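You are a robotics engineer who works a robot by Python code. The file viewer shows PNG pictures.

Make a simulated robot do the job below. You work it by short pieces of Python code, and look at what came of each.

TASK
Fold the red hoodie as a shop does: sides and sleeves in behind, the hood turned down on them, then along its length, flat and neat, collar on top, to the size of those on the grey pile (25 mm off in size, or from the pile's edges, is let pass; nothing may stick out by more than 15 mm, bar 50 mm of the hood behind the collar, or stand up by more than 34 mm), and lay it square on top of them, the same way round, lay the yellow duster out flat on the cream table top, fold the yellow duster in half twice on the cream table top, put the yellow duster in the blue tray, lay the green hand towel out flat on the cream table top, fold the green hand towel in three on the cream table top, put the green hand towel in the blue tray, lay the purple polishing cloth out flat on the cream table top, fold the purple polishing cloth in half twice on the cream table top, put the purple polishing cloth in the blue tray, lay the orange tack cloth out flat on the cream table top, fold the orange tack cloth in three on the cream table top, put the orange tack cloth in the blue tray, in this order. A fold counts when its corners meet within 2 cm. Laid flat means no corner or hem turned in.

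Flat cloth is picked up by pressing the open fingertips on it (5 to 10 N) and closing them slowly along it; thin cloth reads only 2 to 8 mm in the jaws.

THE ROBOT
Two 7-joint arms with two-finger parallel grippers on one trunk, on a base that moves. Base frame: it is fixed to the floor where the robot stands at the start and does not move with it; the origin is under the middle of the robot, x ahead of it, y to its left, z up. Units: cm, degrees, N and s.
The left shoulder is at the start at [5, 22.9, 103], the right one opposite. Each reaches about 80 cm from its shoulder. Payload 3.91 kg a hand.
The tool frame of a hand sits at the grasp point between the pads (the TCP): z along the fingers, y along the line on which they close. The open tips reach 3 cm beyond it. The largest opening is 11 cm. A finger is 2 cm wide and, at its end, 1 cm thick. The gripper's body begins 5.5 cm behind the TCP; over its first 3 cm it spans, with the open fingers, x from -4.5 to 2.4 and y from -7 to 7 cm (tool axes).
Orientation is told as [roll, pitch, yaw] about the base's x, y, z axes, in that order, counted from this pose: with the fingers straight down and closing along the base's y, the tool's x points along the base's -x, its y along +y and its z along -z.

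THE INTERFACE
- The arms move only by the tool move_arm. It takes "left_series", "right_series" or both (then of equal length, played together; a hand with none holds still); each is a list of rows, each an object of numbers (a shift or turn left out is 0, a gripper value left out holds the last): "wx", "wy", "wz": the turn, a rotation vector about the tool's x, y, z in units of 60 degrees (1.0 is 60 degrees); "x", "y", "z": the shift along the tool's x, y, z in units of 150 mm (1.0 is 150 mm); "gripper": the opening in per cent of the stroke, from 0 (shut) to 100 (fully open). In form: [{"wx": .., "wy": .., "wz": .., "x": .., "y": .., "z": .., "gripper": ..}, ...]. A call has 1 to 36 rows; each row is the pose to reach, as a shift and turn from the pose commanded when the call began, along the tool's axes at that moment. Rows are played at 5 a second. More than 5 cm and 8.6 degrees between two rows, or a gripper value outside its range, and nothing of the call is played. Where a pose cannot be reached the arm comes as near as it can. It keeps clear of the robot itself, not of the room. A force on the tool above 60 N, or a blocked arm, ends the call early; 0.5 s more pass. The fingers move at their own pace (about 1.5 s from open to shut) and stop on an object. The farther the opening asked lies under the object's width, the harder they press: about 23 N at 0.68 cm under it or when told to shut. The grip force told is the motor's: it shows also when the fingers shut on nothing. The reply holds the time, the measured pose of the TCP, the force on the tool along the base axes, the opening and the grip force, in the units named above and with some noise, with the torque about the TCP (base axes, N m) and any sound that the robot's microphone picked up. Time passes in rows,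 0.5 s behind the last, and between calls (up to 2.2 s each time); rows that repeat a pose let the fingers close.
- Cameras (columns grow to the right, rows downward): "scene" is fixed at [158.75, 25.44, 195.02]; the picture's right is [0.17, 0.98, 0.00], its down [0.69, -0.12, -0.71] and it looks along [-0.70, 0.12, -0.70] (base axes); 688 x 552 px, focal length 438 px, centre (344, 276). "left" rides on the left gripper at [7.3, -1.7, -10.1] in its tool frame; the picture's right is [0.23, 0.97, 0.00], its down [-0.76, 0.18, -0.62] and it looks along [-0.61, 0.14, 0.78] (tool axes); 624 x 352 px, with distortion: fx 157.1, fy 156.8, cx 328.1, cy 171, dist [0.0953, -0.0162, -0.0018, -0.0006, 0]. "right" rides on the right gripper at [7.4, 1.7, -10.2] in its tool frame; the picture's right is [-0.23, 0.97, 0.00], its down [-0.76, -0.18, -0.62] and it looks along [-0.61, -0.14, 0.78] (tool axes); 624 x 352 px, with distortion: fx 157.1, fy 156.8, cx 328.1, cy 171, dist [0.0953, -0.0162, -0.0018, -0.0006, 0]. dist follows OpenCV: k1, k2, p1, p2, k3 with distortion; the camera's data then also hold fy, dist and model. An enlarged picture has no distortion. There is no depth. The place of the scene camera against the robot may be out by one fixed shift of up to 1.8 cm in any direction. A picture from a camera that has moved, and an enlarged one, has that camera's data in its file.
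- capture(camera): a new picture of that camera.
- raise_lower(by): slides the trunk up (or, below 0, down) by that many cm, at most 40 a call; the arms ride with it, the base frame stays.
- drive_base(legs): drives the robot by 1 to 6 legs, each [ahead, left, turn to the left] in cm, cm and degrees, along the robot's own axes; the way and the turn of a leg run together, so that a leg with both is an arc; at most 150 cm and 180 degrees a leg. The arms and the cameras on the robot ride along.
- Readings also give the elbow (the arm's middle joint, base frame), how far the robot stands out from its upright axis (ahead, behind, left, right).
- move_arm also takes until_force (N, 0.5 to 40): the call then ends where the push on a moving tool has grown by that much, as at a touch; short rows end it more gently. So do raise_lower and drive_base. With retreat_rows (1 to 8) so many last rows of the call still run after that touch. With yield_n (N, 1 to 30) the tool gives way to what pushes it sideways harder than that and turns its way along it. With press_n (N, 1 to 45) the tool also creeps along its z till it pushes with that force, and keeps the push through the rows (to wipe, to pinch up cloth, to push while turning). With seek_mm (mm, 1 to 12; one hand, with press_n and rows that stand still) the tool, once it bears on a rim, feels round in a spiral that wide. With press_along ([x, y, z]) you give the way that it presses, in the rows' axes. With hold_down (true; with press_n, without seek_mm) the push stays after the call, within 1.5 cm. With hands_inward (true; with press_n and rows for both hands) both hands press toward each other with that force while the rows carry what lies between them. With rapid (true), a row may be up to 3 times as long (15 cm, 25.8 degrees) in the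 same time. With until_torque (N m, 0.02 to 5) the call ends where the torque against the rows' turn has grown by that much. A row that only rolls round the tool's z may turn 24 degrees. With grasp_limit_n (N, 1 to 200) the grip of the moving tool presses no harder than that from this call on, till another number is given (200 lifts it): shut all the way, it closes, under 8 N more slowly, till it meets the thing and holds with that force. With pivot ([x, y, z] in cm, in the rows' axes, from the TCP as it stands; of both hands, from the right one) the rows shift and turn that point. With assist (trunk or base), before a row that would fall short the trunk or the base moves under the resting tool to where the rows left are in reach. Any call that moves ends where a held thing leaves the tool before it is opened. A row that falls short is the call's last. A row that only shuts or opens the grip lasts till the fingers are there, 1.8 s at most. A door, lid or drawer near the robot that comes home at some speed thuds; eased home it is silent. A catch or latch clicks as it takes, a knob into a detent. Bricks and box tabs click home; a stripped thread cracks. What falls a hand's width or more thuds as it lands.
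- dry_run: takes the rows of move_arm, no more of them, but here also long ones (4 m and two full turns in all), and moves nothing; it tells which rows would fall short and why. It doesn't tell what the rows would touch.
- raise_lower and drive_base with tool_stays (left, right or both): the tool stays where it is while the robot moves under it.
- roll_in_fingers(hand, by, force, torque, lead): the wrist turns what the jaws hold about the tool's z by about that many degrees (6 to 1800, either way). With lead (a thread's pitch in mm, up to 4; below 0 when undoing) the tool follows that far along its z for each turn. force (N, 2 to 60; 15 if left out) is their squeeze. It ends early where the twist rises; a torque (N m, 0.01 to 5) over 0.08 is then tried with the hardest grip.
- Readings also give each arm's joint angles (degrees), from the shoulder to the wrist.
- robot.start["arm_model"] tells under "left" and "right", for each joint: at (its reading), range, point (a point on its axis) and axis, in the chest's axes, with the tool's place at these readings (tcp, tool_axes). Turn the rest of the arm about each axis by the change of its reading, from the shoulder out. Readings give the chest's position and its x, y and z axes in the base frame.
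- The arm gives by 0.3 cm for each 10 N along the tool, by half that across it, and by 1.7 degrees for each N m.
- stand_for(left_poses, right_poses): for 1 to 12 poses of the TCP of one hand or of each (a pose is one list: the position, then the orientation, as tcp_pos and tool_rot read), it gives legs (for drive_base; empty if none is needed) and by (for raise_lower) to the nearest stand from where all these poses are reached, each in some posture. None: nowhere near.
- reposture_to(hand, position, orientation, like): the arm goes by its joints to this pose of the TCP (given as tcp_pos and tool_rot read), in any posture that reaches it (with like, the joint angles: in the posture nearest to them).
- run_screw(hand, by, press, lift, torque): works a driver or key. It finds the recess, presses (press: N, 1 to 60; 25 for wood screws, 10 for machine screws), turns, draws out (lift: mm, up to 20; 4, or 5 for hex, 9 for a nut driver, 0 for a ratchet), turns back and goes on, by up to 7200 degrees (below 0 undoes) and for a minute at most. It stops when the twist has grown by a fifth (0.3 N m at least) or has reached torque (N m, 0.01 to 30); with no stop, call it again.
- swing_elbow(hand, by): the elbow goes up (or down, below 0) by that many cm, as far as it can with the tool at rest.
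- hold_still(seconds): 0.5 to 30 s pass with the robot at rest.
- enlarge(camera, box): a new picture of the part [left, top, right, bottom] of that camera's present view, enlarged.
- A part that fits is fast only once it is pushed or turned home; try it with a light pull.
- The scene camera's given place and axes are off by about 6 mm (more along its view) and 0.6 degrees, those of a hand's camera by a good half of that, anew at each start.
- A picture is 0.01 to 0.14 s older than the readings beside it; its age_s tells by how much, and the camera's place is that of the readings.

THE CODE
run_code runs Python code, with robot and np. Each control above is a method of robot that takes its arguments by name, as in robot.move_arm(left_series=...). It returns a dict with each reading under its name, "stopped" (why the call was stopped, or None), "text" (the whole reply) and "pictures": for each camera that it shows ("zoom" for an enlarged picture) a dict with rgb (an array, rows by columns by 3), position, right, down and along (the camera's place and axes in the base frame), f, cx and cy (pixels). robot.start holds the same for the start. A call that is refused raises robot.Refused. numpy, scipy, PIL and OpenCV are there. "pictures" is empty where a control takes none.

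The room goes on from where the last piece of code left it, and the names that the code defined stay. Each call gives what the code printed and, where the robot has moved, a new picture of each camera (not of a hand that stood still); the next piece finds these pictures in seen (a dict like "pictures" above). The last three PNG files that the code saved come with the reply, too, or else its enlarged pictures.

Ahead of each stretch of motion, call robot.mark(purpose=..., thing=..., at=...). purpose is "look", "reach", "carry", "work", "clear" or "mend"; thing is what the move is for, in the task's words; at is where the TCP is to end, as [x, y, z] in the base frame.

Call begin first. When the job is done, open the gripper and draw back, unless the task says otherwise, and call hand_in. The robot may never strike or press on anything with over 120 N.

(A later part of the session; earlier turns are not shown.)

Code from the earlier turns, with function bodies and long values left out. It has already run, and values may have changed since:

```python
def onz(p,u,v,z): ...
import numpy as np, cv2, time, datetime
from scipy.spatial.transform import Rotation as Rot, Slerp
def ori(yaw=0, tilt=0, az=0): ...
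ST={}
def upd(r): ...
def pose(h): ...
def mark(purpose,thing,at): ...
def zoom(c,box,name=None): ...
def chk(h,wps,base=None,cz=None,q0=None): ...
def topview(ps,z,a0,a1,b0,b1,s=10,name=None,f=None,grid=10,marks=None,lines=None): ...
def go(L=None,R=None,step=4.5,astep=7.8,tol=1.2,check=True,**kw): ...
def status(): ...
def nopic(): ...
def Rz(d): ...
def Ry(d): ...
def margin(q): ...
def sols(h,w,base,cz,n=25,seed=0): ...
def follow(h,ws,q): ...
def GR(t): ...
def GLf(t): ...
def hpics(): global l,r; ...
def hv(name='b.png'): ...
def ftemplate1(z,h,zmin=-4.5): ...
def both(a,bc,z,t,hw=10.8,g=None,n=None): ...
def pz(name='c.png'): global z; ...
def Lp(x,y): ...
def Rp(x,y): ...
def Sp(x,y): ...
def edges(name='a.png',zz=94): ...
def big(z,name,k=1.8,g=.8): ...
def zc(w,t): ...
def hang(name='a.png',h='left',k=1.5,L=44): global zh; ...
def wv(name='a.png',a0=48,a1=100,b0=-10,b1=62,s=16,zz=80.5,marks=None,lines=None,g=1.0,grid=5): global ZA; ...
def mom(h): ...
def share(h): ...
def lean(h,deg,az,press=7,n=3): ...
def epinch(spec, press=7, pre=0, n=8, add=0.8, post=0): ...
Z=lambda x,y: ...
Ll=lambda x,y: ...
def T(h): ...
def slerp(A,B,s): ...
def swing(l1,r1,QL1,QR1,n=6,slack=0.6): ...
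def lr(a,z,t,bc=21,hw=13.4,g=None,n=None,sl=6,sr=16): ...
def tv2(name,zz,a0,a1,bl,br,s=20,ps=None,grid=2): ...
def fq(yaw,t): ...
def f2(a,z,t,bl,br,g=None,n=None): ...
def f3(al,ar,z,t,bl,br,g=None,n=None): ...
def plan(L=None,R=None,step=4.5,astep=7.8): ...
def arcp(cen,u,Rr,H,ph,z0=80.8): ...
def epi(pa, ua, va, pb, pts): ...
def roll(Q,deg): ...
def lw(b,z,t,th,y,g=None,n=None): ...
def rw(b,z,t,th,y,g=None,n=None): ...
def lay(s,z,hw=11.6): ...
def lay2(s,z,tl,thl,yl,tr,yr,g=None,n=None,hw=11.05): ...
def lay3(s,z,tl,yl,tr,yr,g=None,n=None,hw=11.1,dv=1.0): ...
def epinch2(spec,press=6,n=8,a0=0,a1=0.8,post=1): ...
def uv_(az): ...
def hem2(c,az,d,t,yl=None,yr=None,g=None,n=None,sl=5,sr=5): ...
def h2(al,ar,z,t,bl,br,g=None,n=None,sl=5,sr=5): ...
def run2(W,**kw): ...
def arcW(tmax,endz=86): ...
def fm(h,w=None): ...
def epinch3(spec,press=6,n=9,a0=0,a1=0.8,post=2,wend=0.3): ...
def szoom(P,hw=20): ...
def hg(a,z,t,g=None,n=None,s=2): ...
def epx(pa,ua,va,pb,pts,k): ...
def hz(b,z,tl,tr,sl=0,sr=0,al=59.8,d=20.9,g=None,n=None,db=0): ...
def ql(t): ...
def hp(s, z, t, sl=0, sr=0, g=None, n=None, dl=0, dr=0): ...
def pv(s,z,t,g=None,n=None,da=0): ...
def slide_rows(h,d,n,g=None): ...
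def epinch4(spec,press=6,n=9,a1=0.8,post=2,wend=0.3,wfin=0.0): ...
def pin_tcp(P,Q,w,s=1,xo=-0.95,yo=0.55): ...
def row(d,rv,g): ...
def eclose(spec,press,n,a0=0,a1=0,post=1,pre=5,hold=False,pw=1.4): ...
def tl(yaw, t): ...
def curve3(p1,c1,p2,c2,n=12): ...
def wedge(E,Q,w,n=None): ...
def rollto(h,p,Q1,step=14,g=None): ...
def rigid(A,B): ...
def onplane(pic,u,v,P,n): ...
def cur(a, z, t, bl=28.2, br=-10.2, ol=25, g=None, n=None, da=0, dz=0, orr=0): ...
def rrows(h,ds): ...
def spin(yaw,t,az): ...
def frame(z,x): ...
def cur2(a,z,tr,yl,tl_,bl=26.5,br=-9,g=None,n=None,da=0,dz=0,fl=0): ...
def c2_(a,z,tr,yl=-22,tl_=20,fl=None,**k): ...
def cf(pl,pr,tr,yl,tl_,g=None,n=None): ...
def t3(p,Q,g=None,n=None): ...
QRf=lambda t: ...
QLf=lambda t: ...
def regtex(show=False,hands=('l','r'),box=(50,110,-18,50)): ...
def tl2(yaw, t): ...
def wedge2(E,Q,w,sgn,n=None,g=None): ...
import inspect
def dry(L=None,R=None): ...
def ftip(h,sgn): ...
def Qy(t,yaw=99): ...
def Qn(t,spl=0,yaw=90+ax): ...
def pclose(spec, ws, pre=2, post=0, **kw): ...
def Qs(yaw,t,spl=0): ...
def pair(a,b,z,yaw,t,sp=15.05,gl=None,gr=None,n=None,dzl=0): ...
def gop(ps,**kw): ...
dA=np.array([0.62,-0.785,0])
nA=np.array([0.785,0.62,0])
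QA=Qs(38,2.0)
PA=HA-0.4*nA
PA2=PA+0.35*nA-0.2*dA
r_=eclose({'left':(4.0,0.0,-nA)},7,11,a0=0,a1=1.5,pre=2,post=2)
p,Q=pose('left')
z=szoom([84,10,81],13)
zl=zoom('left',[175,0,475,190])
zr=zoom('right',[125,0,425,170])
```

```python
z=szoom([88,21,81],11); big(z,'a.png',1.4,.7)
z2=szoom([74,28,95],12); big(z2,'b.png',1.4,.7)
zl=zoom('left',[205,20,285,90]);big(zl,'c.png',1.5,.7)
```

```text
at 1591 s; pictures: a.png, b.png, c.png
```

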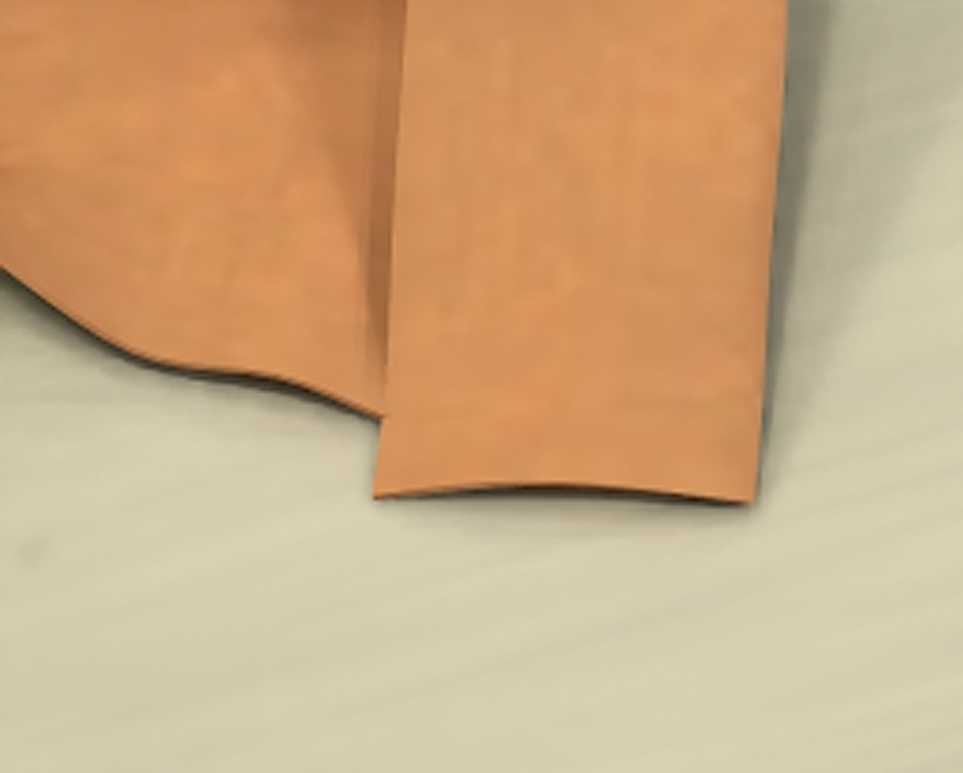

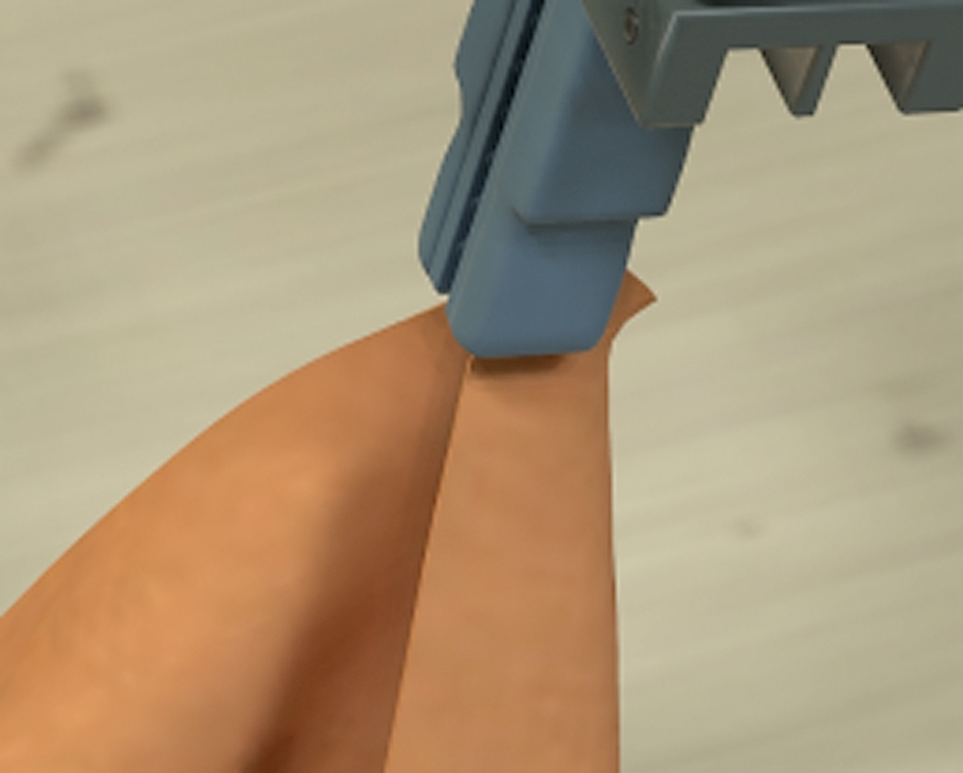

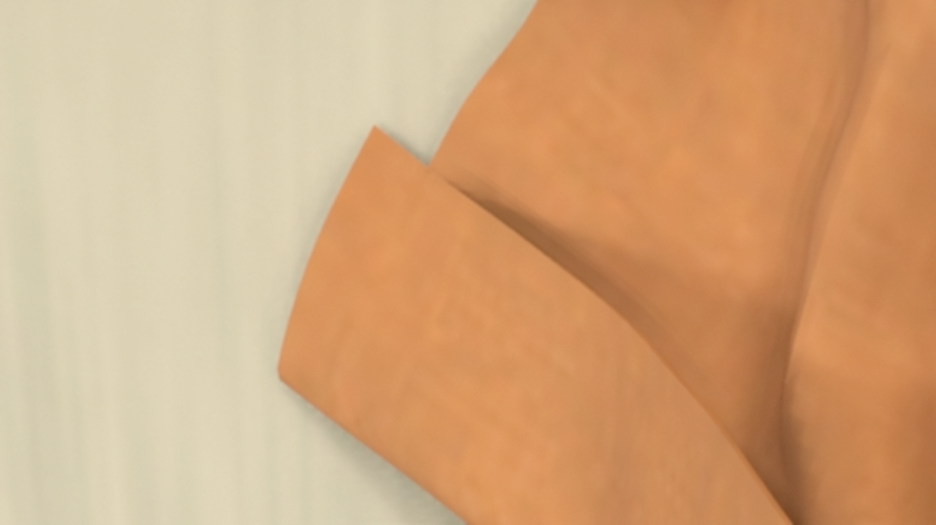

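```python
WL=[t3([75,26,106],Qs(0,0,18),None,3),t3([76,24,118],Qs(0,0,24),None,4),t3([76,24,127.5],Qs(0,0,28),None,5)]
WR=[t3([72,-6,98],ori(-115,30,80),4,4),t3([75,-2,101],ori(-95,60,88),4,5),t3([76,2,103],ori(-90,84,90),4,4)]
chk('left',WL);chk('right',WR);print(dry(WL,WR))
go(L=WL,R=WR);status()
```

```text
l [ 75.  27. 109.] [101  43 -87  97 -70  85 -35] err 0.0 elbow [ 56.  56. 122.]
l [ 76.  25. 121.] [110  37 -80  83 -61  94 -36] err 0.0 elbow [ 57.  53. 126.]
l [ 76.  25. 130.] [117  31 -76  68 -56 102 -37] err 0.0 elbow [ 57.  50. 130.]
r [ 72.  -7. 101.] [ 109   63 -113  110  -64   58  -27] err 0.0 elbow [ 48. -36. 121.]
r [ 75.  -5. 102.] [ 87  62 -95  97 -34  55 -74] err 0.0 elbow [ 49. -36. 116.]
r [ 76.  -1. 103.] [ 69  56 -82  90 -12  56 -97] err 0.0 elbow [ 50. -34. 111.]
every row is in reach
L tip [ 76.1  24.2 128.1] z [-0.01 -0.47 -0.88] y [-1.    0.01  0.  ] w 0.2 F [0.3 0.3 0.8] q [117, 30, -77, 67, -56, 103, -39]
R tip [ 75.9   1.5 103.1] z [ 0.    0.99 -0.11] y [ 1. -0.  0.] w 3.98 F [0.5 0.  0.7] q [73, 56, -88, 90, -9, 56, -100]
base [27.4 13.2 -0.1] chest 117.06 t 1594.2 | 15:42
at 1594 s; pictures: scene, right, left
```

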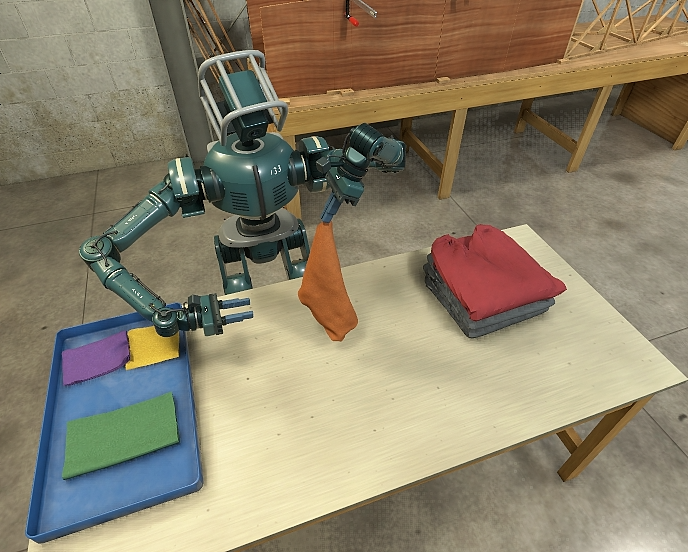

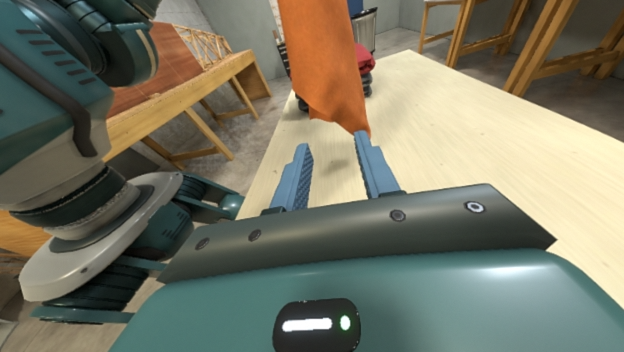

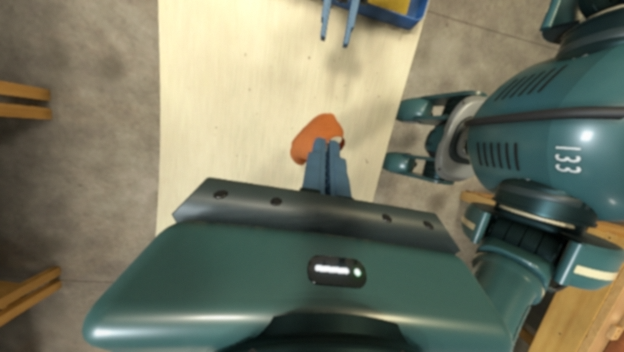

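```python
z=szoom([76,24,105],62); big(z,'a.png',1.6,.7)
hpics();zr=zoom('right',[195,0,475,190]);big(zr,'b.png',1.6,.7)
zl=zoom('left',[215,20,435,190]);big(zl,'c.png',1.5,.7)
```

```text
at 1600 s; pictures: a.png, b.png, c.png
```

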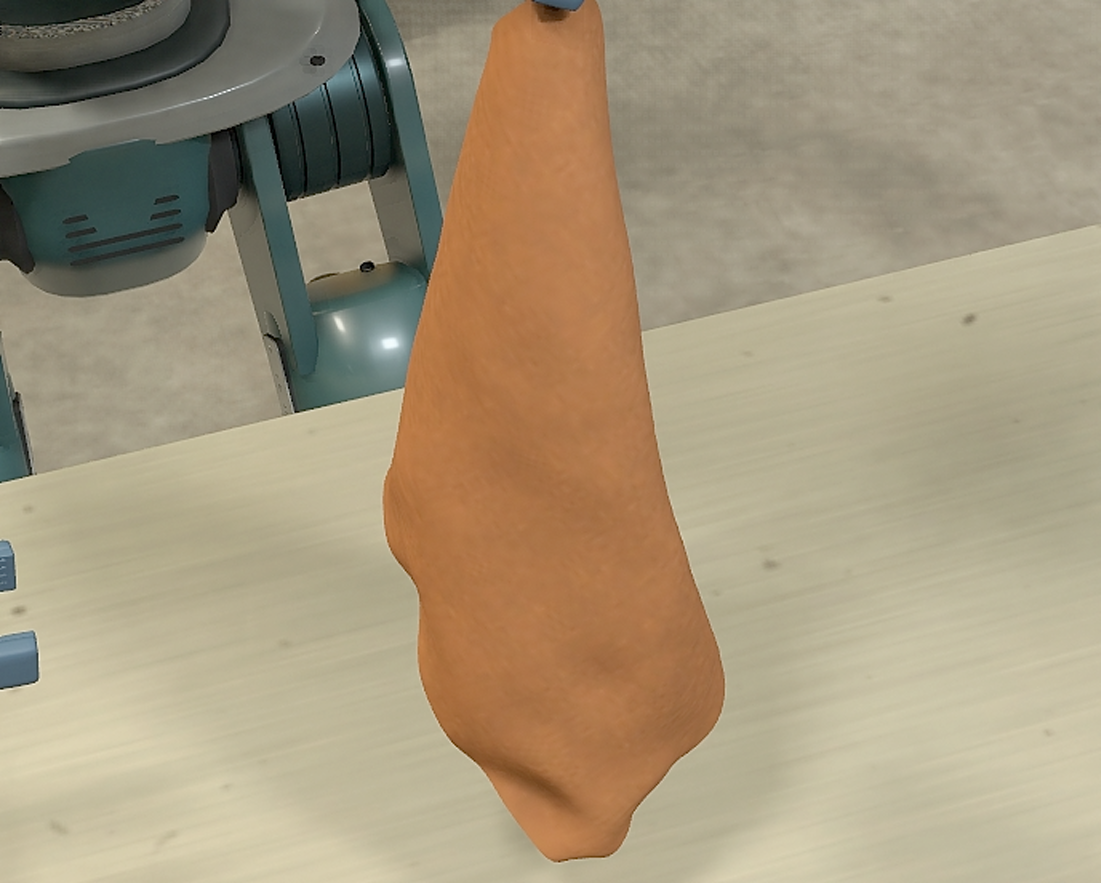

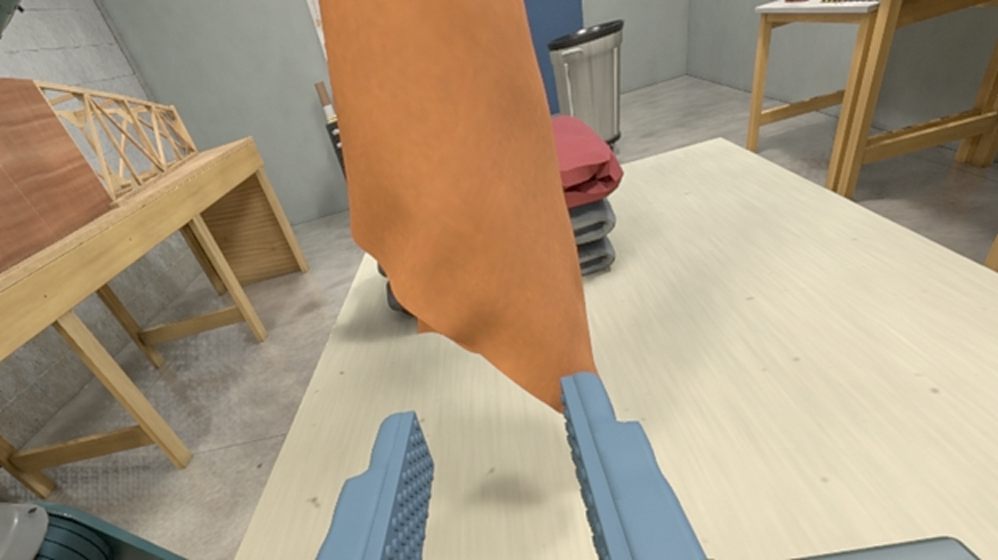

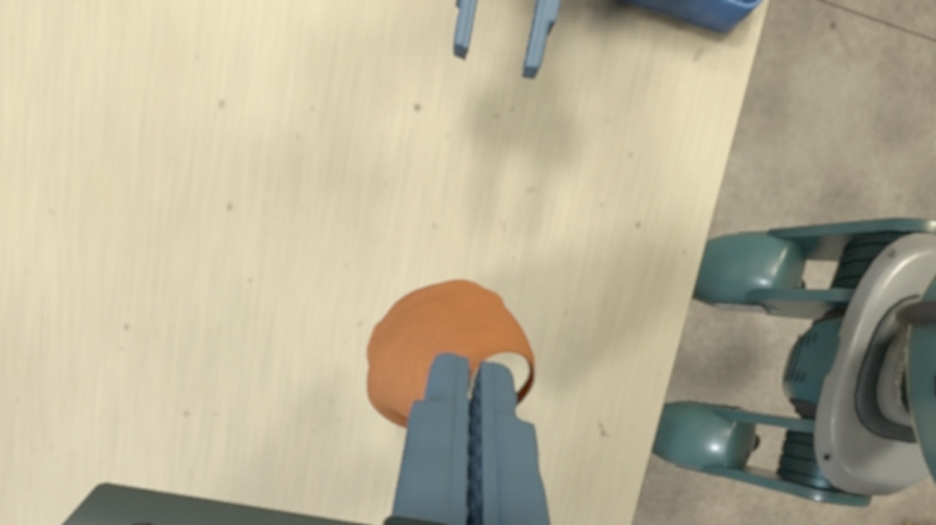

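```python
z=szoom([76,24,124],14); big(z,'a.png',1.3,.7)
zr=zoom('right',[255,0,395,150]);big(zr,'b.png',1.8,.7)
zl=zoom('left',[295,105,365,175]);big(zl,'c.png',1.5,.7)
for u,v in((355,245),(420,332),(575,415)):
    pass
zr0=zoom('right',[195,0,475,190])
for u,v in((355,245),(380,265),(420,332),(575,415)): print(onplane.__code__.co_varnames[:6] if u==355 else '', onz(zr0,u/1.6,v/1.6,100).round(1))
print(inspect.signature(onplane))
```

```text
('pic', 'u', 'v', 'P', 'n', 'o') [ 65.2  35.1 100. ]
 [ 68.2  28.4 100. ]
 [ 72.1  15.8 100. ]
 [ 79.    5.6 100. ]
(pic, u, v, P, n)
at 1603 s; pictures: a.png, b.png, c.png
```

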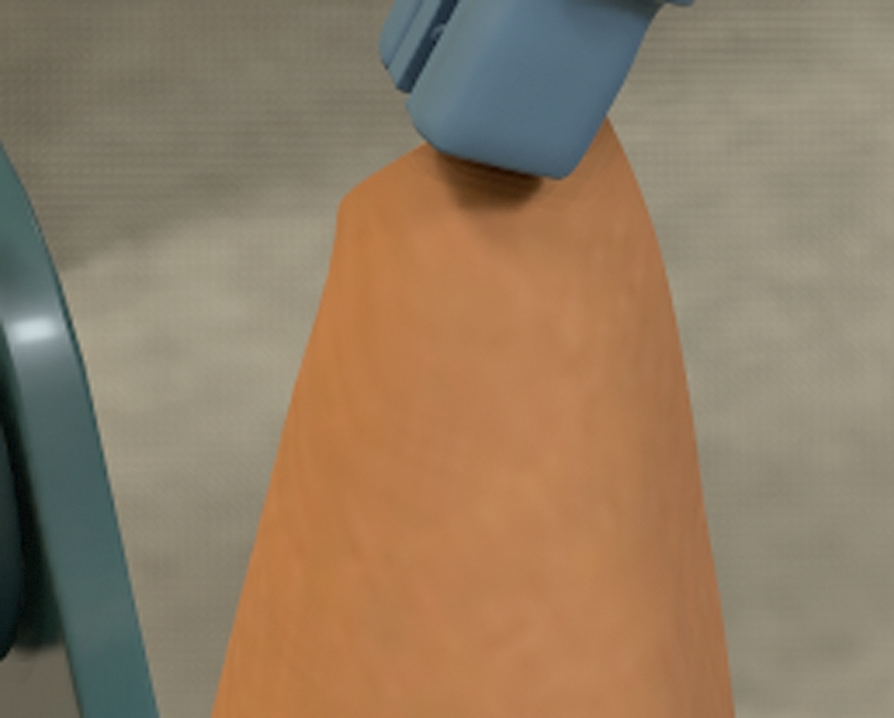

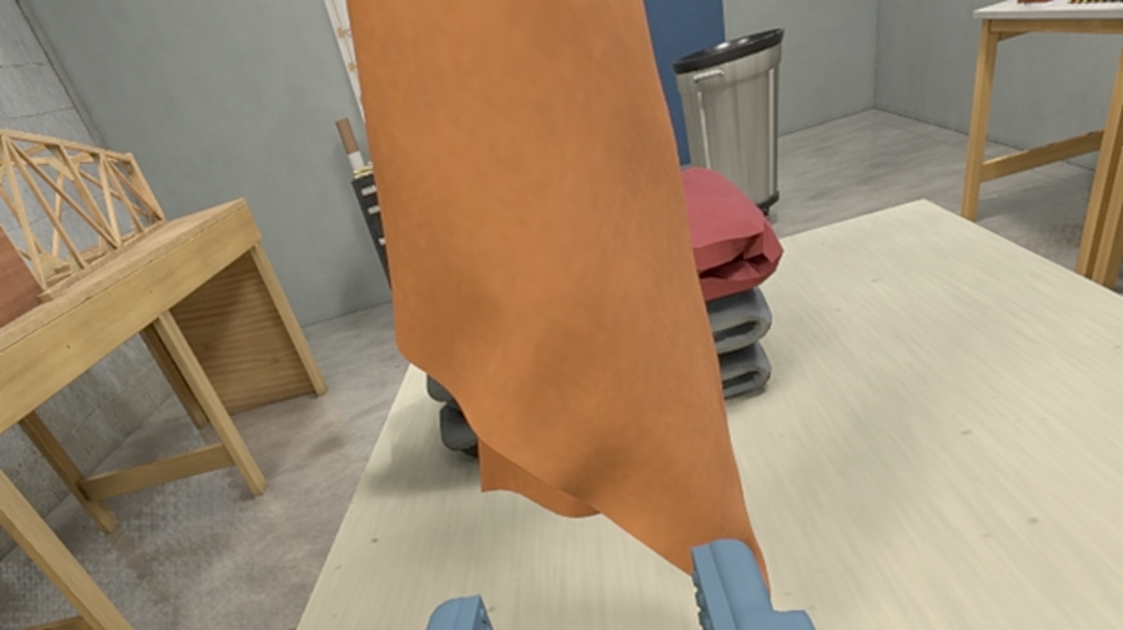

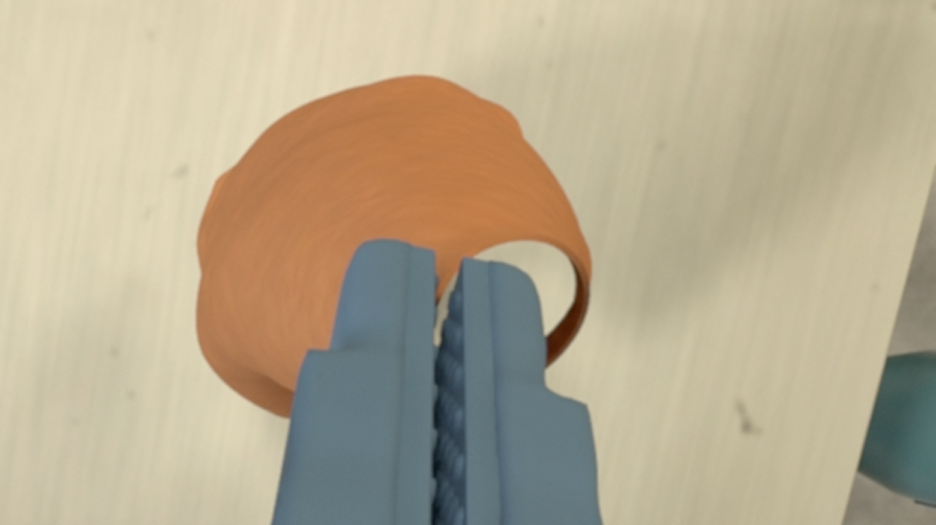

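```python
def roll(h,deg,n):
    s=0.5-0.5*np.cos(np.pi*np.arange(1,n+1)/n)
    return upd(robot.move_arm(**{h+'_series':[dict(wz=float(deg/60*k)) for k in s]}))
# tool z points down, so CCW from above is negative about tool z
r_=roll('left',-135,12);print(r_['stopped']);status()
```

```text
None
L tip [ 76.   24.1 127.9] z [-0.01 -0.47 -0.89] y [ 0.71 -0.63  0.32] w 0.2 F [ 0.2 -0.1 -0.5] q [129, 30, -99, 67, -41, 95, 89]
R tip [ 75.9   1.5 103.1] z [ 0.    0.99 -0.11] y [ 1. -0.  0.] w 3.98 F [ 0.5 -0.3 -0.6] q [74, 56, -88, 90, -9, 55, -100]
base [27.4 13.2 -0.1] chest 117.01 t 1606.1 | 15:43
at 1606 s; pictures: scene, left
```

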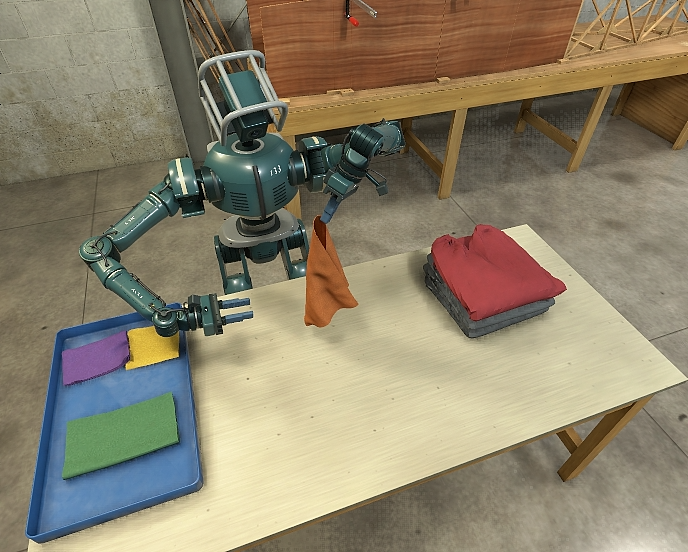

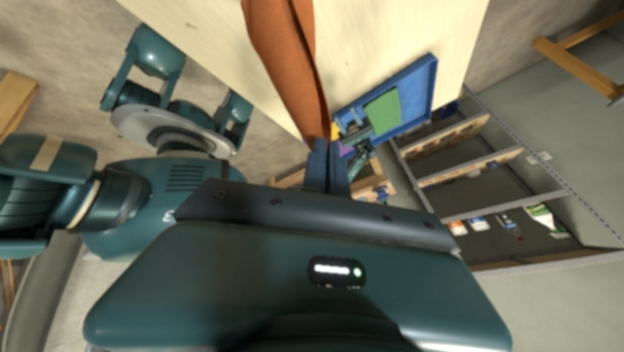

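```python
z=szoom([76,24,107],66); big(z,'a.png',1.6,.7)
hpics();zr=zoom('right',[195,0,475,190]);big(zr,'b.png',1.6,.7)
zl=zoom('left',[235,60,415,200]);big(zl,'c.png',1.5,.7)
```

```text
at 1612 s; pictures: a.png, b.png, c.png
```

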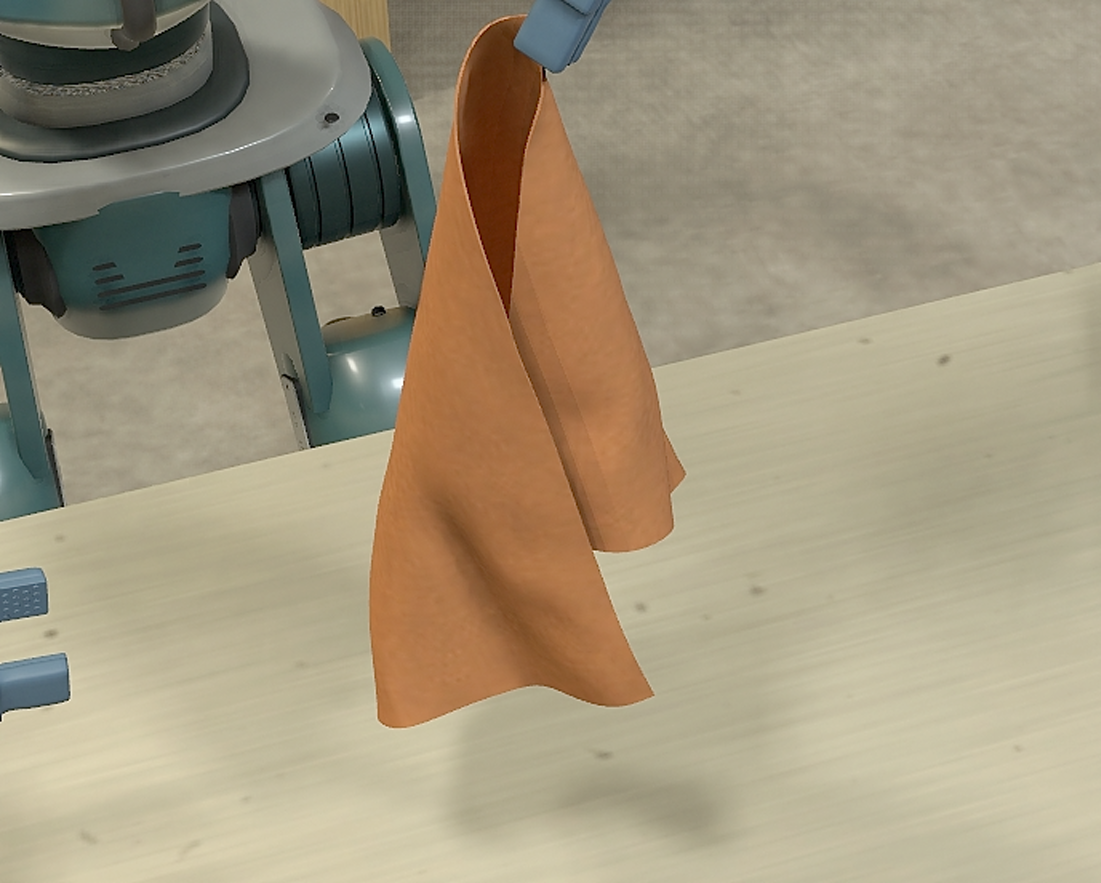

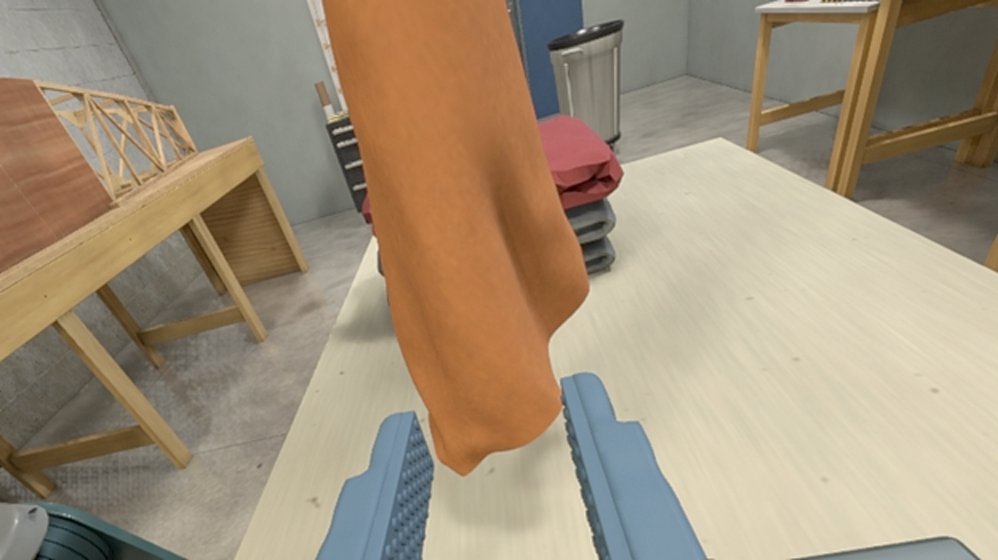

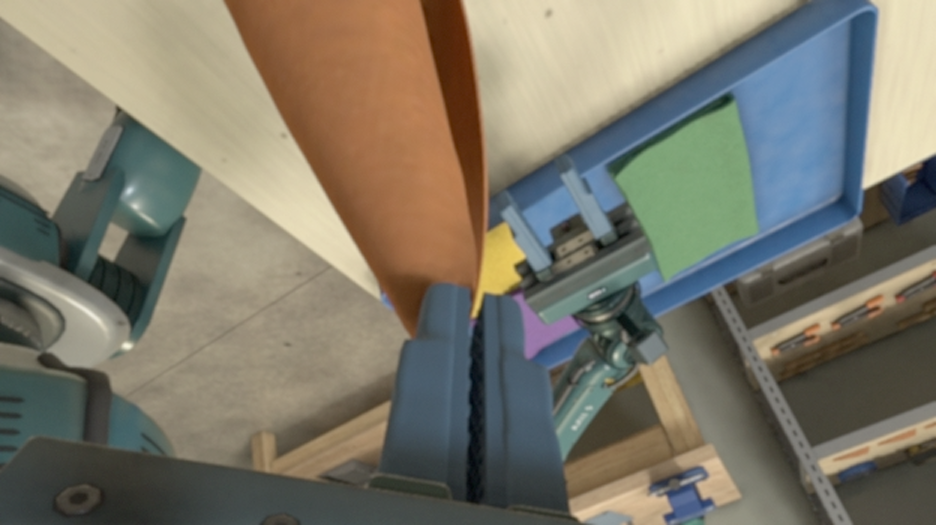

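```python
def onb(p,u,v,b): return onplane(p,u,v,np.array([0,b,0.]),np.array([0,1.,0]))
def ona(p,u,v,a): return onplane(p,u,v,np.array([a,0,0.]),np.array([1.,0,0]))
for nm,(u,v) in dict(c=(655,695),fold=(380,722),mid=(538,686),small=(685,475),low2=(620,551)).items():
    print(nm,[ona(z,u/1.6,v/1.6,a).round(1).tolist() for a in(70,74,78,82,86)])
for nm,(u,v) in dict(D=(465,475),p1=(560,410),p2=(550,340),p3=(590,290)).items():
    print(nm,[onb(zr,u/1.6,v/1.6,b).round(1).tolist() for b in(16,20,24,28,32)])
hpics();zl=zoom('left',[225,0,345,100]);big(zl,'c.png',1.5,.7)
```

```text
c [[70.0, 30.4, 81.4], [74.0, 29.1, 86.4], [78.0, 27.7, 91.4], [82.0, 26.4, 96.4], [86.0, 25.1, 101.4]]
fold [[70.0, 16.3, 84.8], [74.0, 15.6, 89.6], [78.0, 14.9, 94.5], [82.0, 14.1, 99.3], [86.0, 13.4, 104.2]]
mid [[70.0, 24.3, 84.4], [74.0, 23.2, 89.3], [78.0, 22.2, 94.1], [82.0, 21.1, 99.0], [86.0, 20.0, 103.9]]
small [[70.0, 32.0, 96.7], [74.0, 30.6, 101.1], [78.0, 29.2, 105.4], [82.0, 27.8, 109.7], [86.0, 26.4, 114.1]]
low2 [[70.0, 28.7, 92.6], [74.0, 27.4, 97.2], [78.0, 26.2, 101.7], [82.0, 24.9, 106.2], [86.0, 23.7, 110.7]]
D [[71.9, 16.0, 89.0], [71.1, 20.0, 85.6], [70.2, 24.0, 82.1], [69.3, 28.0, 78.6], [68.5, 32.0, 75.2]]
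p1 [[79.1, 16.0, 92.9], [79.3, 20.0, 90.0], [79.5, 24.0, 87.1], [79.8, 28.0, 84.2], [80.0, 32.0, 81.4]]
p2 [[79.0, 16.0, 97.7], [79.3, 20.0, 95.6], [79.5, 24.0, 93.5], [79.7, 28.0, 91.3], [80.0, 32.0, 89.2]]
p3 [[81.5, 16.0, 100.0], [82.1, 20.0, 98.2], [82.6, 24.0, 96.5], [83.2, 28.0, 94.7], [83.8, 32.0, 92.9]]
at 1615 s; pictures: c.png
```

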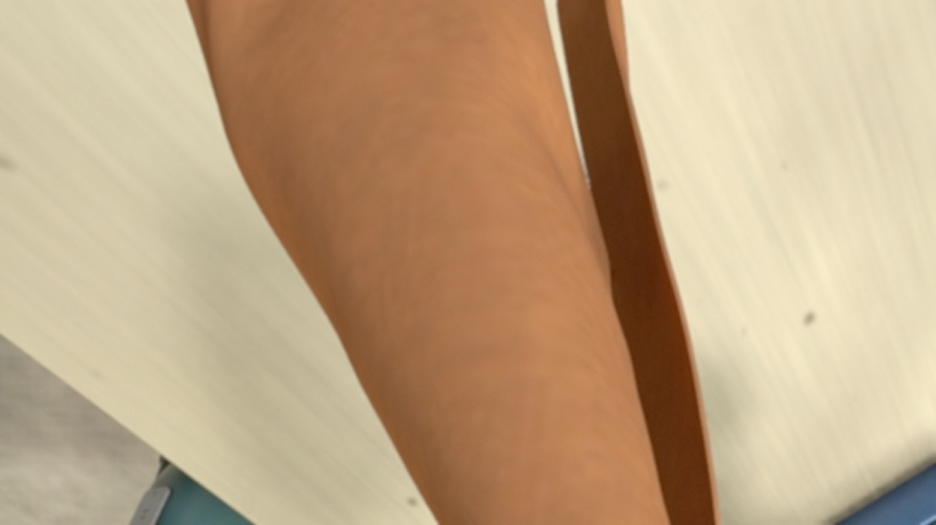

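```python
Q0=pose('left')[1]
def rz(Q,d): return Q@Rot.from_rotvec([0,0,np.radians(d)]).as_matrix()
Q1=rz(Q0,35);Q2=rz(Q0,70)
print(Q2.round(2))
WL=[t3([74,31,126.5],Q1,None,5),t3([72,39,124],Q2,None,6),t3([72,40,122],Q2,None,3)]
chk('left',WL+[t3([72,28,110],Q2),t3([72,14,106],Q2)])
go(L=WL,R=[t3([74,-6,100],ori(-90,80,90),4,8)]);status()
```

```text
[[ 0.91 -0.42 -0.01]
 [-0.38 -0.8  -0.47]
 [ 0.19  0.42 -0.89]]
l [ 74.  32. 129.] [127  43 -93  75 -45 100  54] err 0.0 elbow [ 52.  56. 131.]
l [ 72.  40. 127.] [123  55 -89  80 -50 105  14] err 0.0 elbow [ 49.  60. 128.]
l [ 72.  41. 125.] [121  57 -89  82 -51 104  13] err 0.0 elbow [ 48.  61. 127.]
l [ 72.  29. 113.] [110  53 -94 102 -57  79  25] err 0.0 elbow [ 52.  60. 124.]
l [ 72.  15. 109.] [107  33 -96 100 -64  65  39] err 0.0 elbow [ 59.  51. 125.]
L tip [ 72.1  40.2 122.3] z [-0.   -0.47 -0.88] y [-0.42 -0.8   0.43] w 0.2 F [ 0.1 -0.5 -0.1] q [120, 57, -88, 82, -51, 104, 13]
R tip [ 74.   -6.3 100. ] z [-0.    0.99 -0.17] y [ 1.  0. -0.] w 3.98 F [-0.2  0.3  0.7] q [70, 65, -88, 87, -12, 66, -103]
base [27.4 13.2 -0.1] chest 116.97 t 1621.0 | 15:47
at 1621 s; pictures: scene, right, left
```

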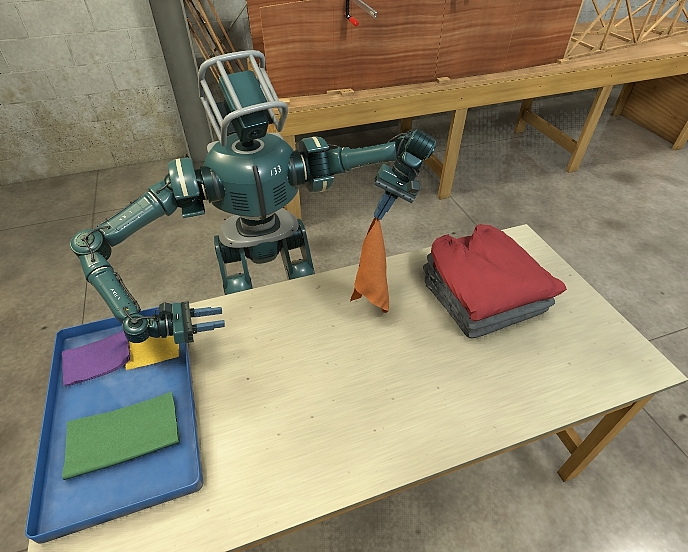

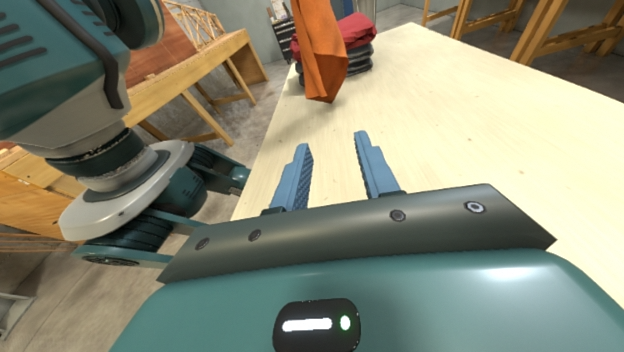

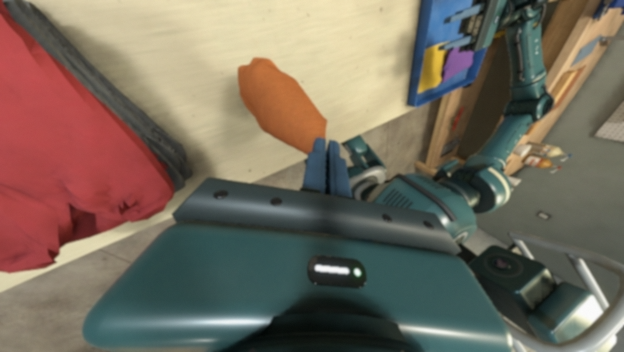

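```python
z=szoom([72,40,102],64); big(z,'a.png',1.4,.7)
hpics();zr=zoom('right',[245,0,405,130]);big(zr,'b.png',1.7,.7)
```

```text
at 1626 s; pictures: a.png, b.png
```

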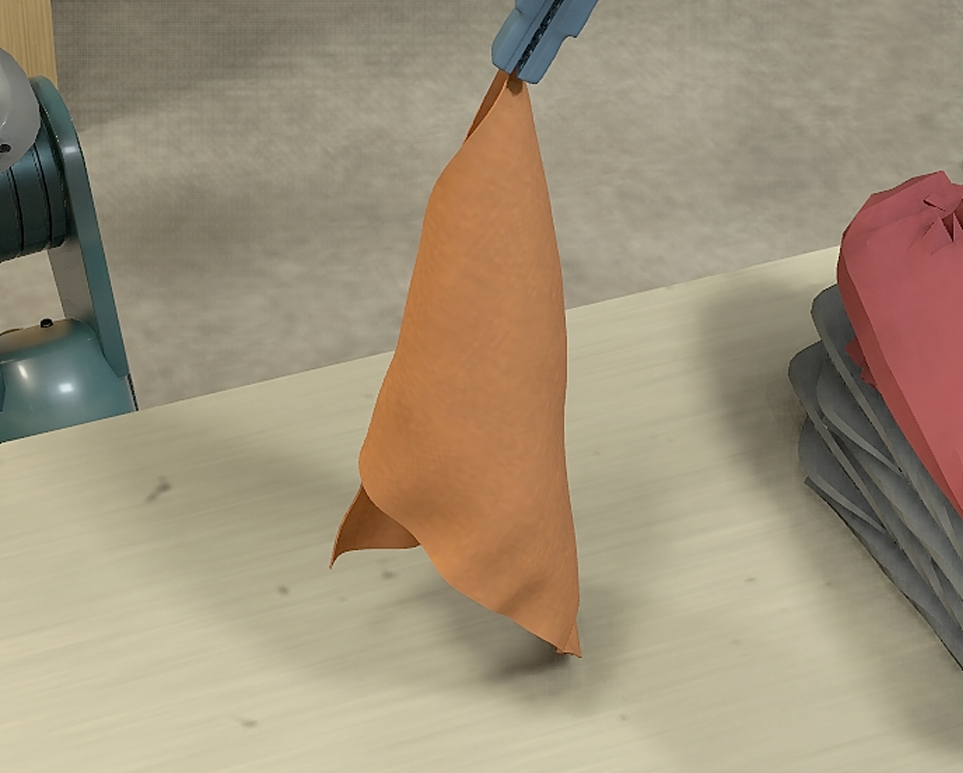

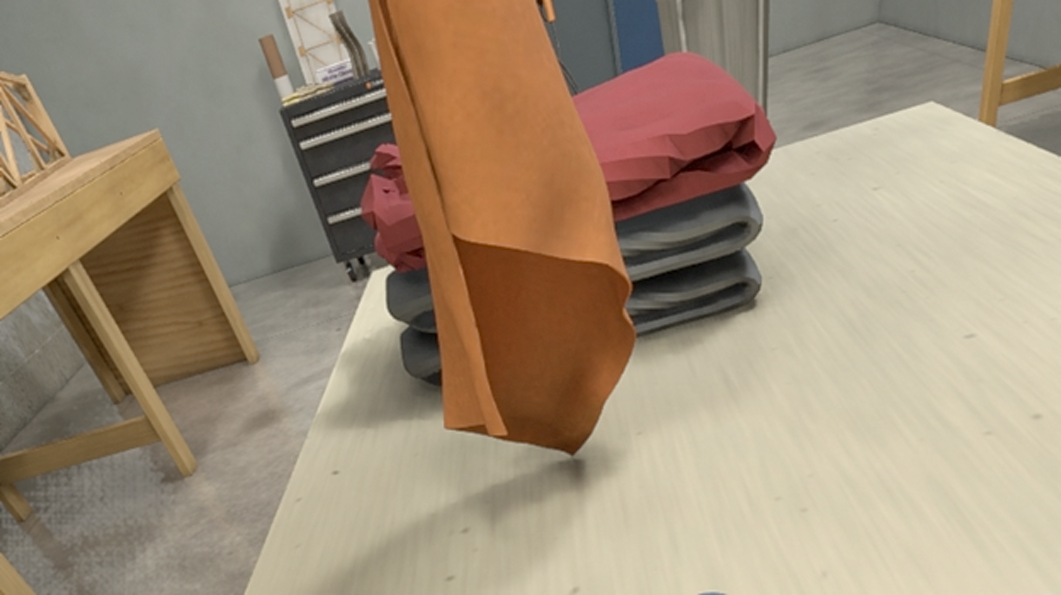

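```python
zr=zoom('right',[295,30,345,80]);big(zr,'c.png',1.3,.7)
WL=[t3([72.5,39,118],Q2,None,3),t3([74.5,35,113],Q2,None,3),t3([77,29,109.5],Q2,None,3),t3([79.5,23,108.5],Q2,None,4)]
WR=[t3([77,-8,94],ori(-90,72,90),4,13)]
go(L=WL,R=WR);status()
```

```text
L tip [ 79.5  23.1 109. ] z [-0.01 -0.47 -0.88] y [-0.42 -0.8   0.43] w 0.2 F [ 0.1 -0.2  0.3] q [106, 37, -94, 82, -58, 78, 19]
R tip [77.2 -8.5 94.1] z [-0.    0.95 -0.31] y [ 1.  0. -0.] w 3.98 F [-0.1 -0.9 -0.2] q [72, 58, -93, 74, -16, 69, -105]
base [27.4 13.2 -0.1] chest 116.55 t 1632.4 | 15:48
at 1633 s; pictures: scene, right, left, c.png
```

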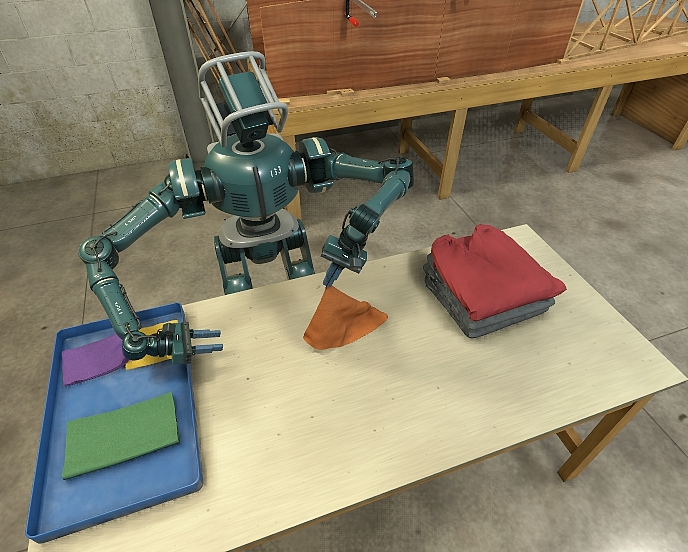

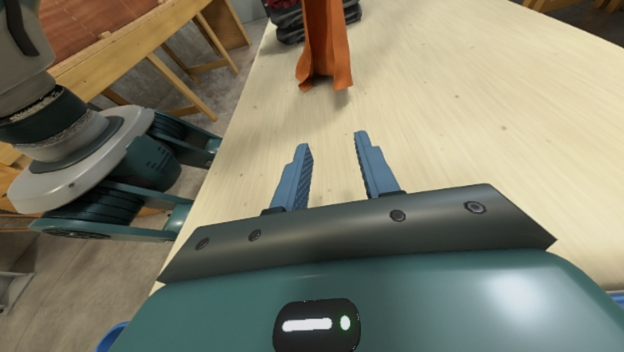

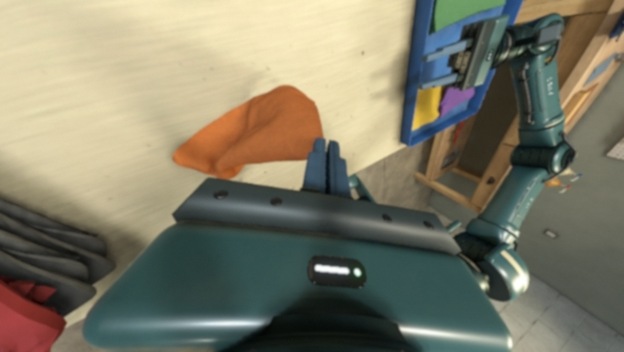

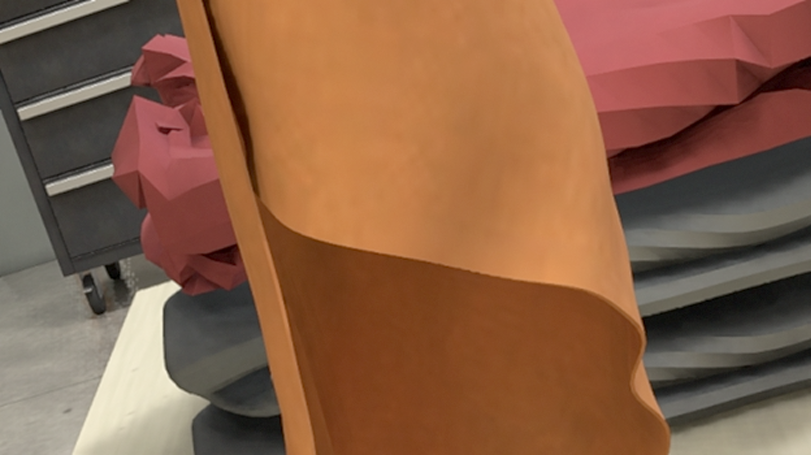

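```python
z=szoom([76,27,93],48); big(z,'a.png',1.4,.7)
hpics();zr=zoom('right',[225,0,425,150]);big(zr,'b.png',1.7,.7)
zl=zoom('left',[185,20,405,190]);big(zl,'c.png',1.5,.7)
```

```text
at 1635 s; pictures: a.png, b.png, c.png
```

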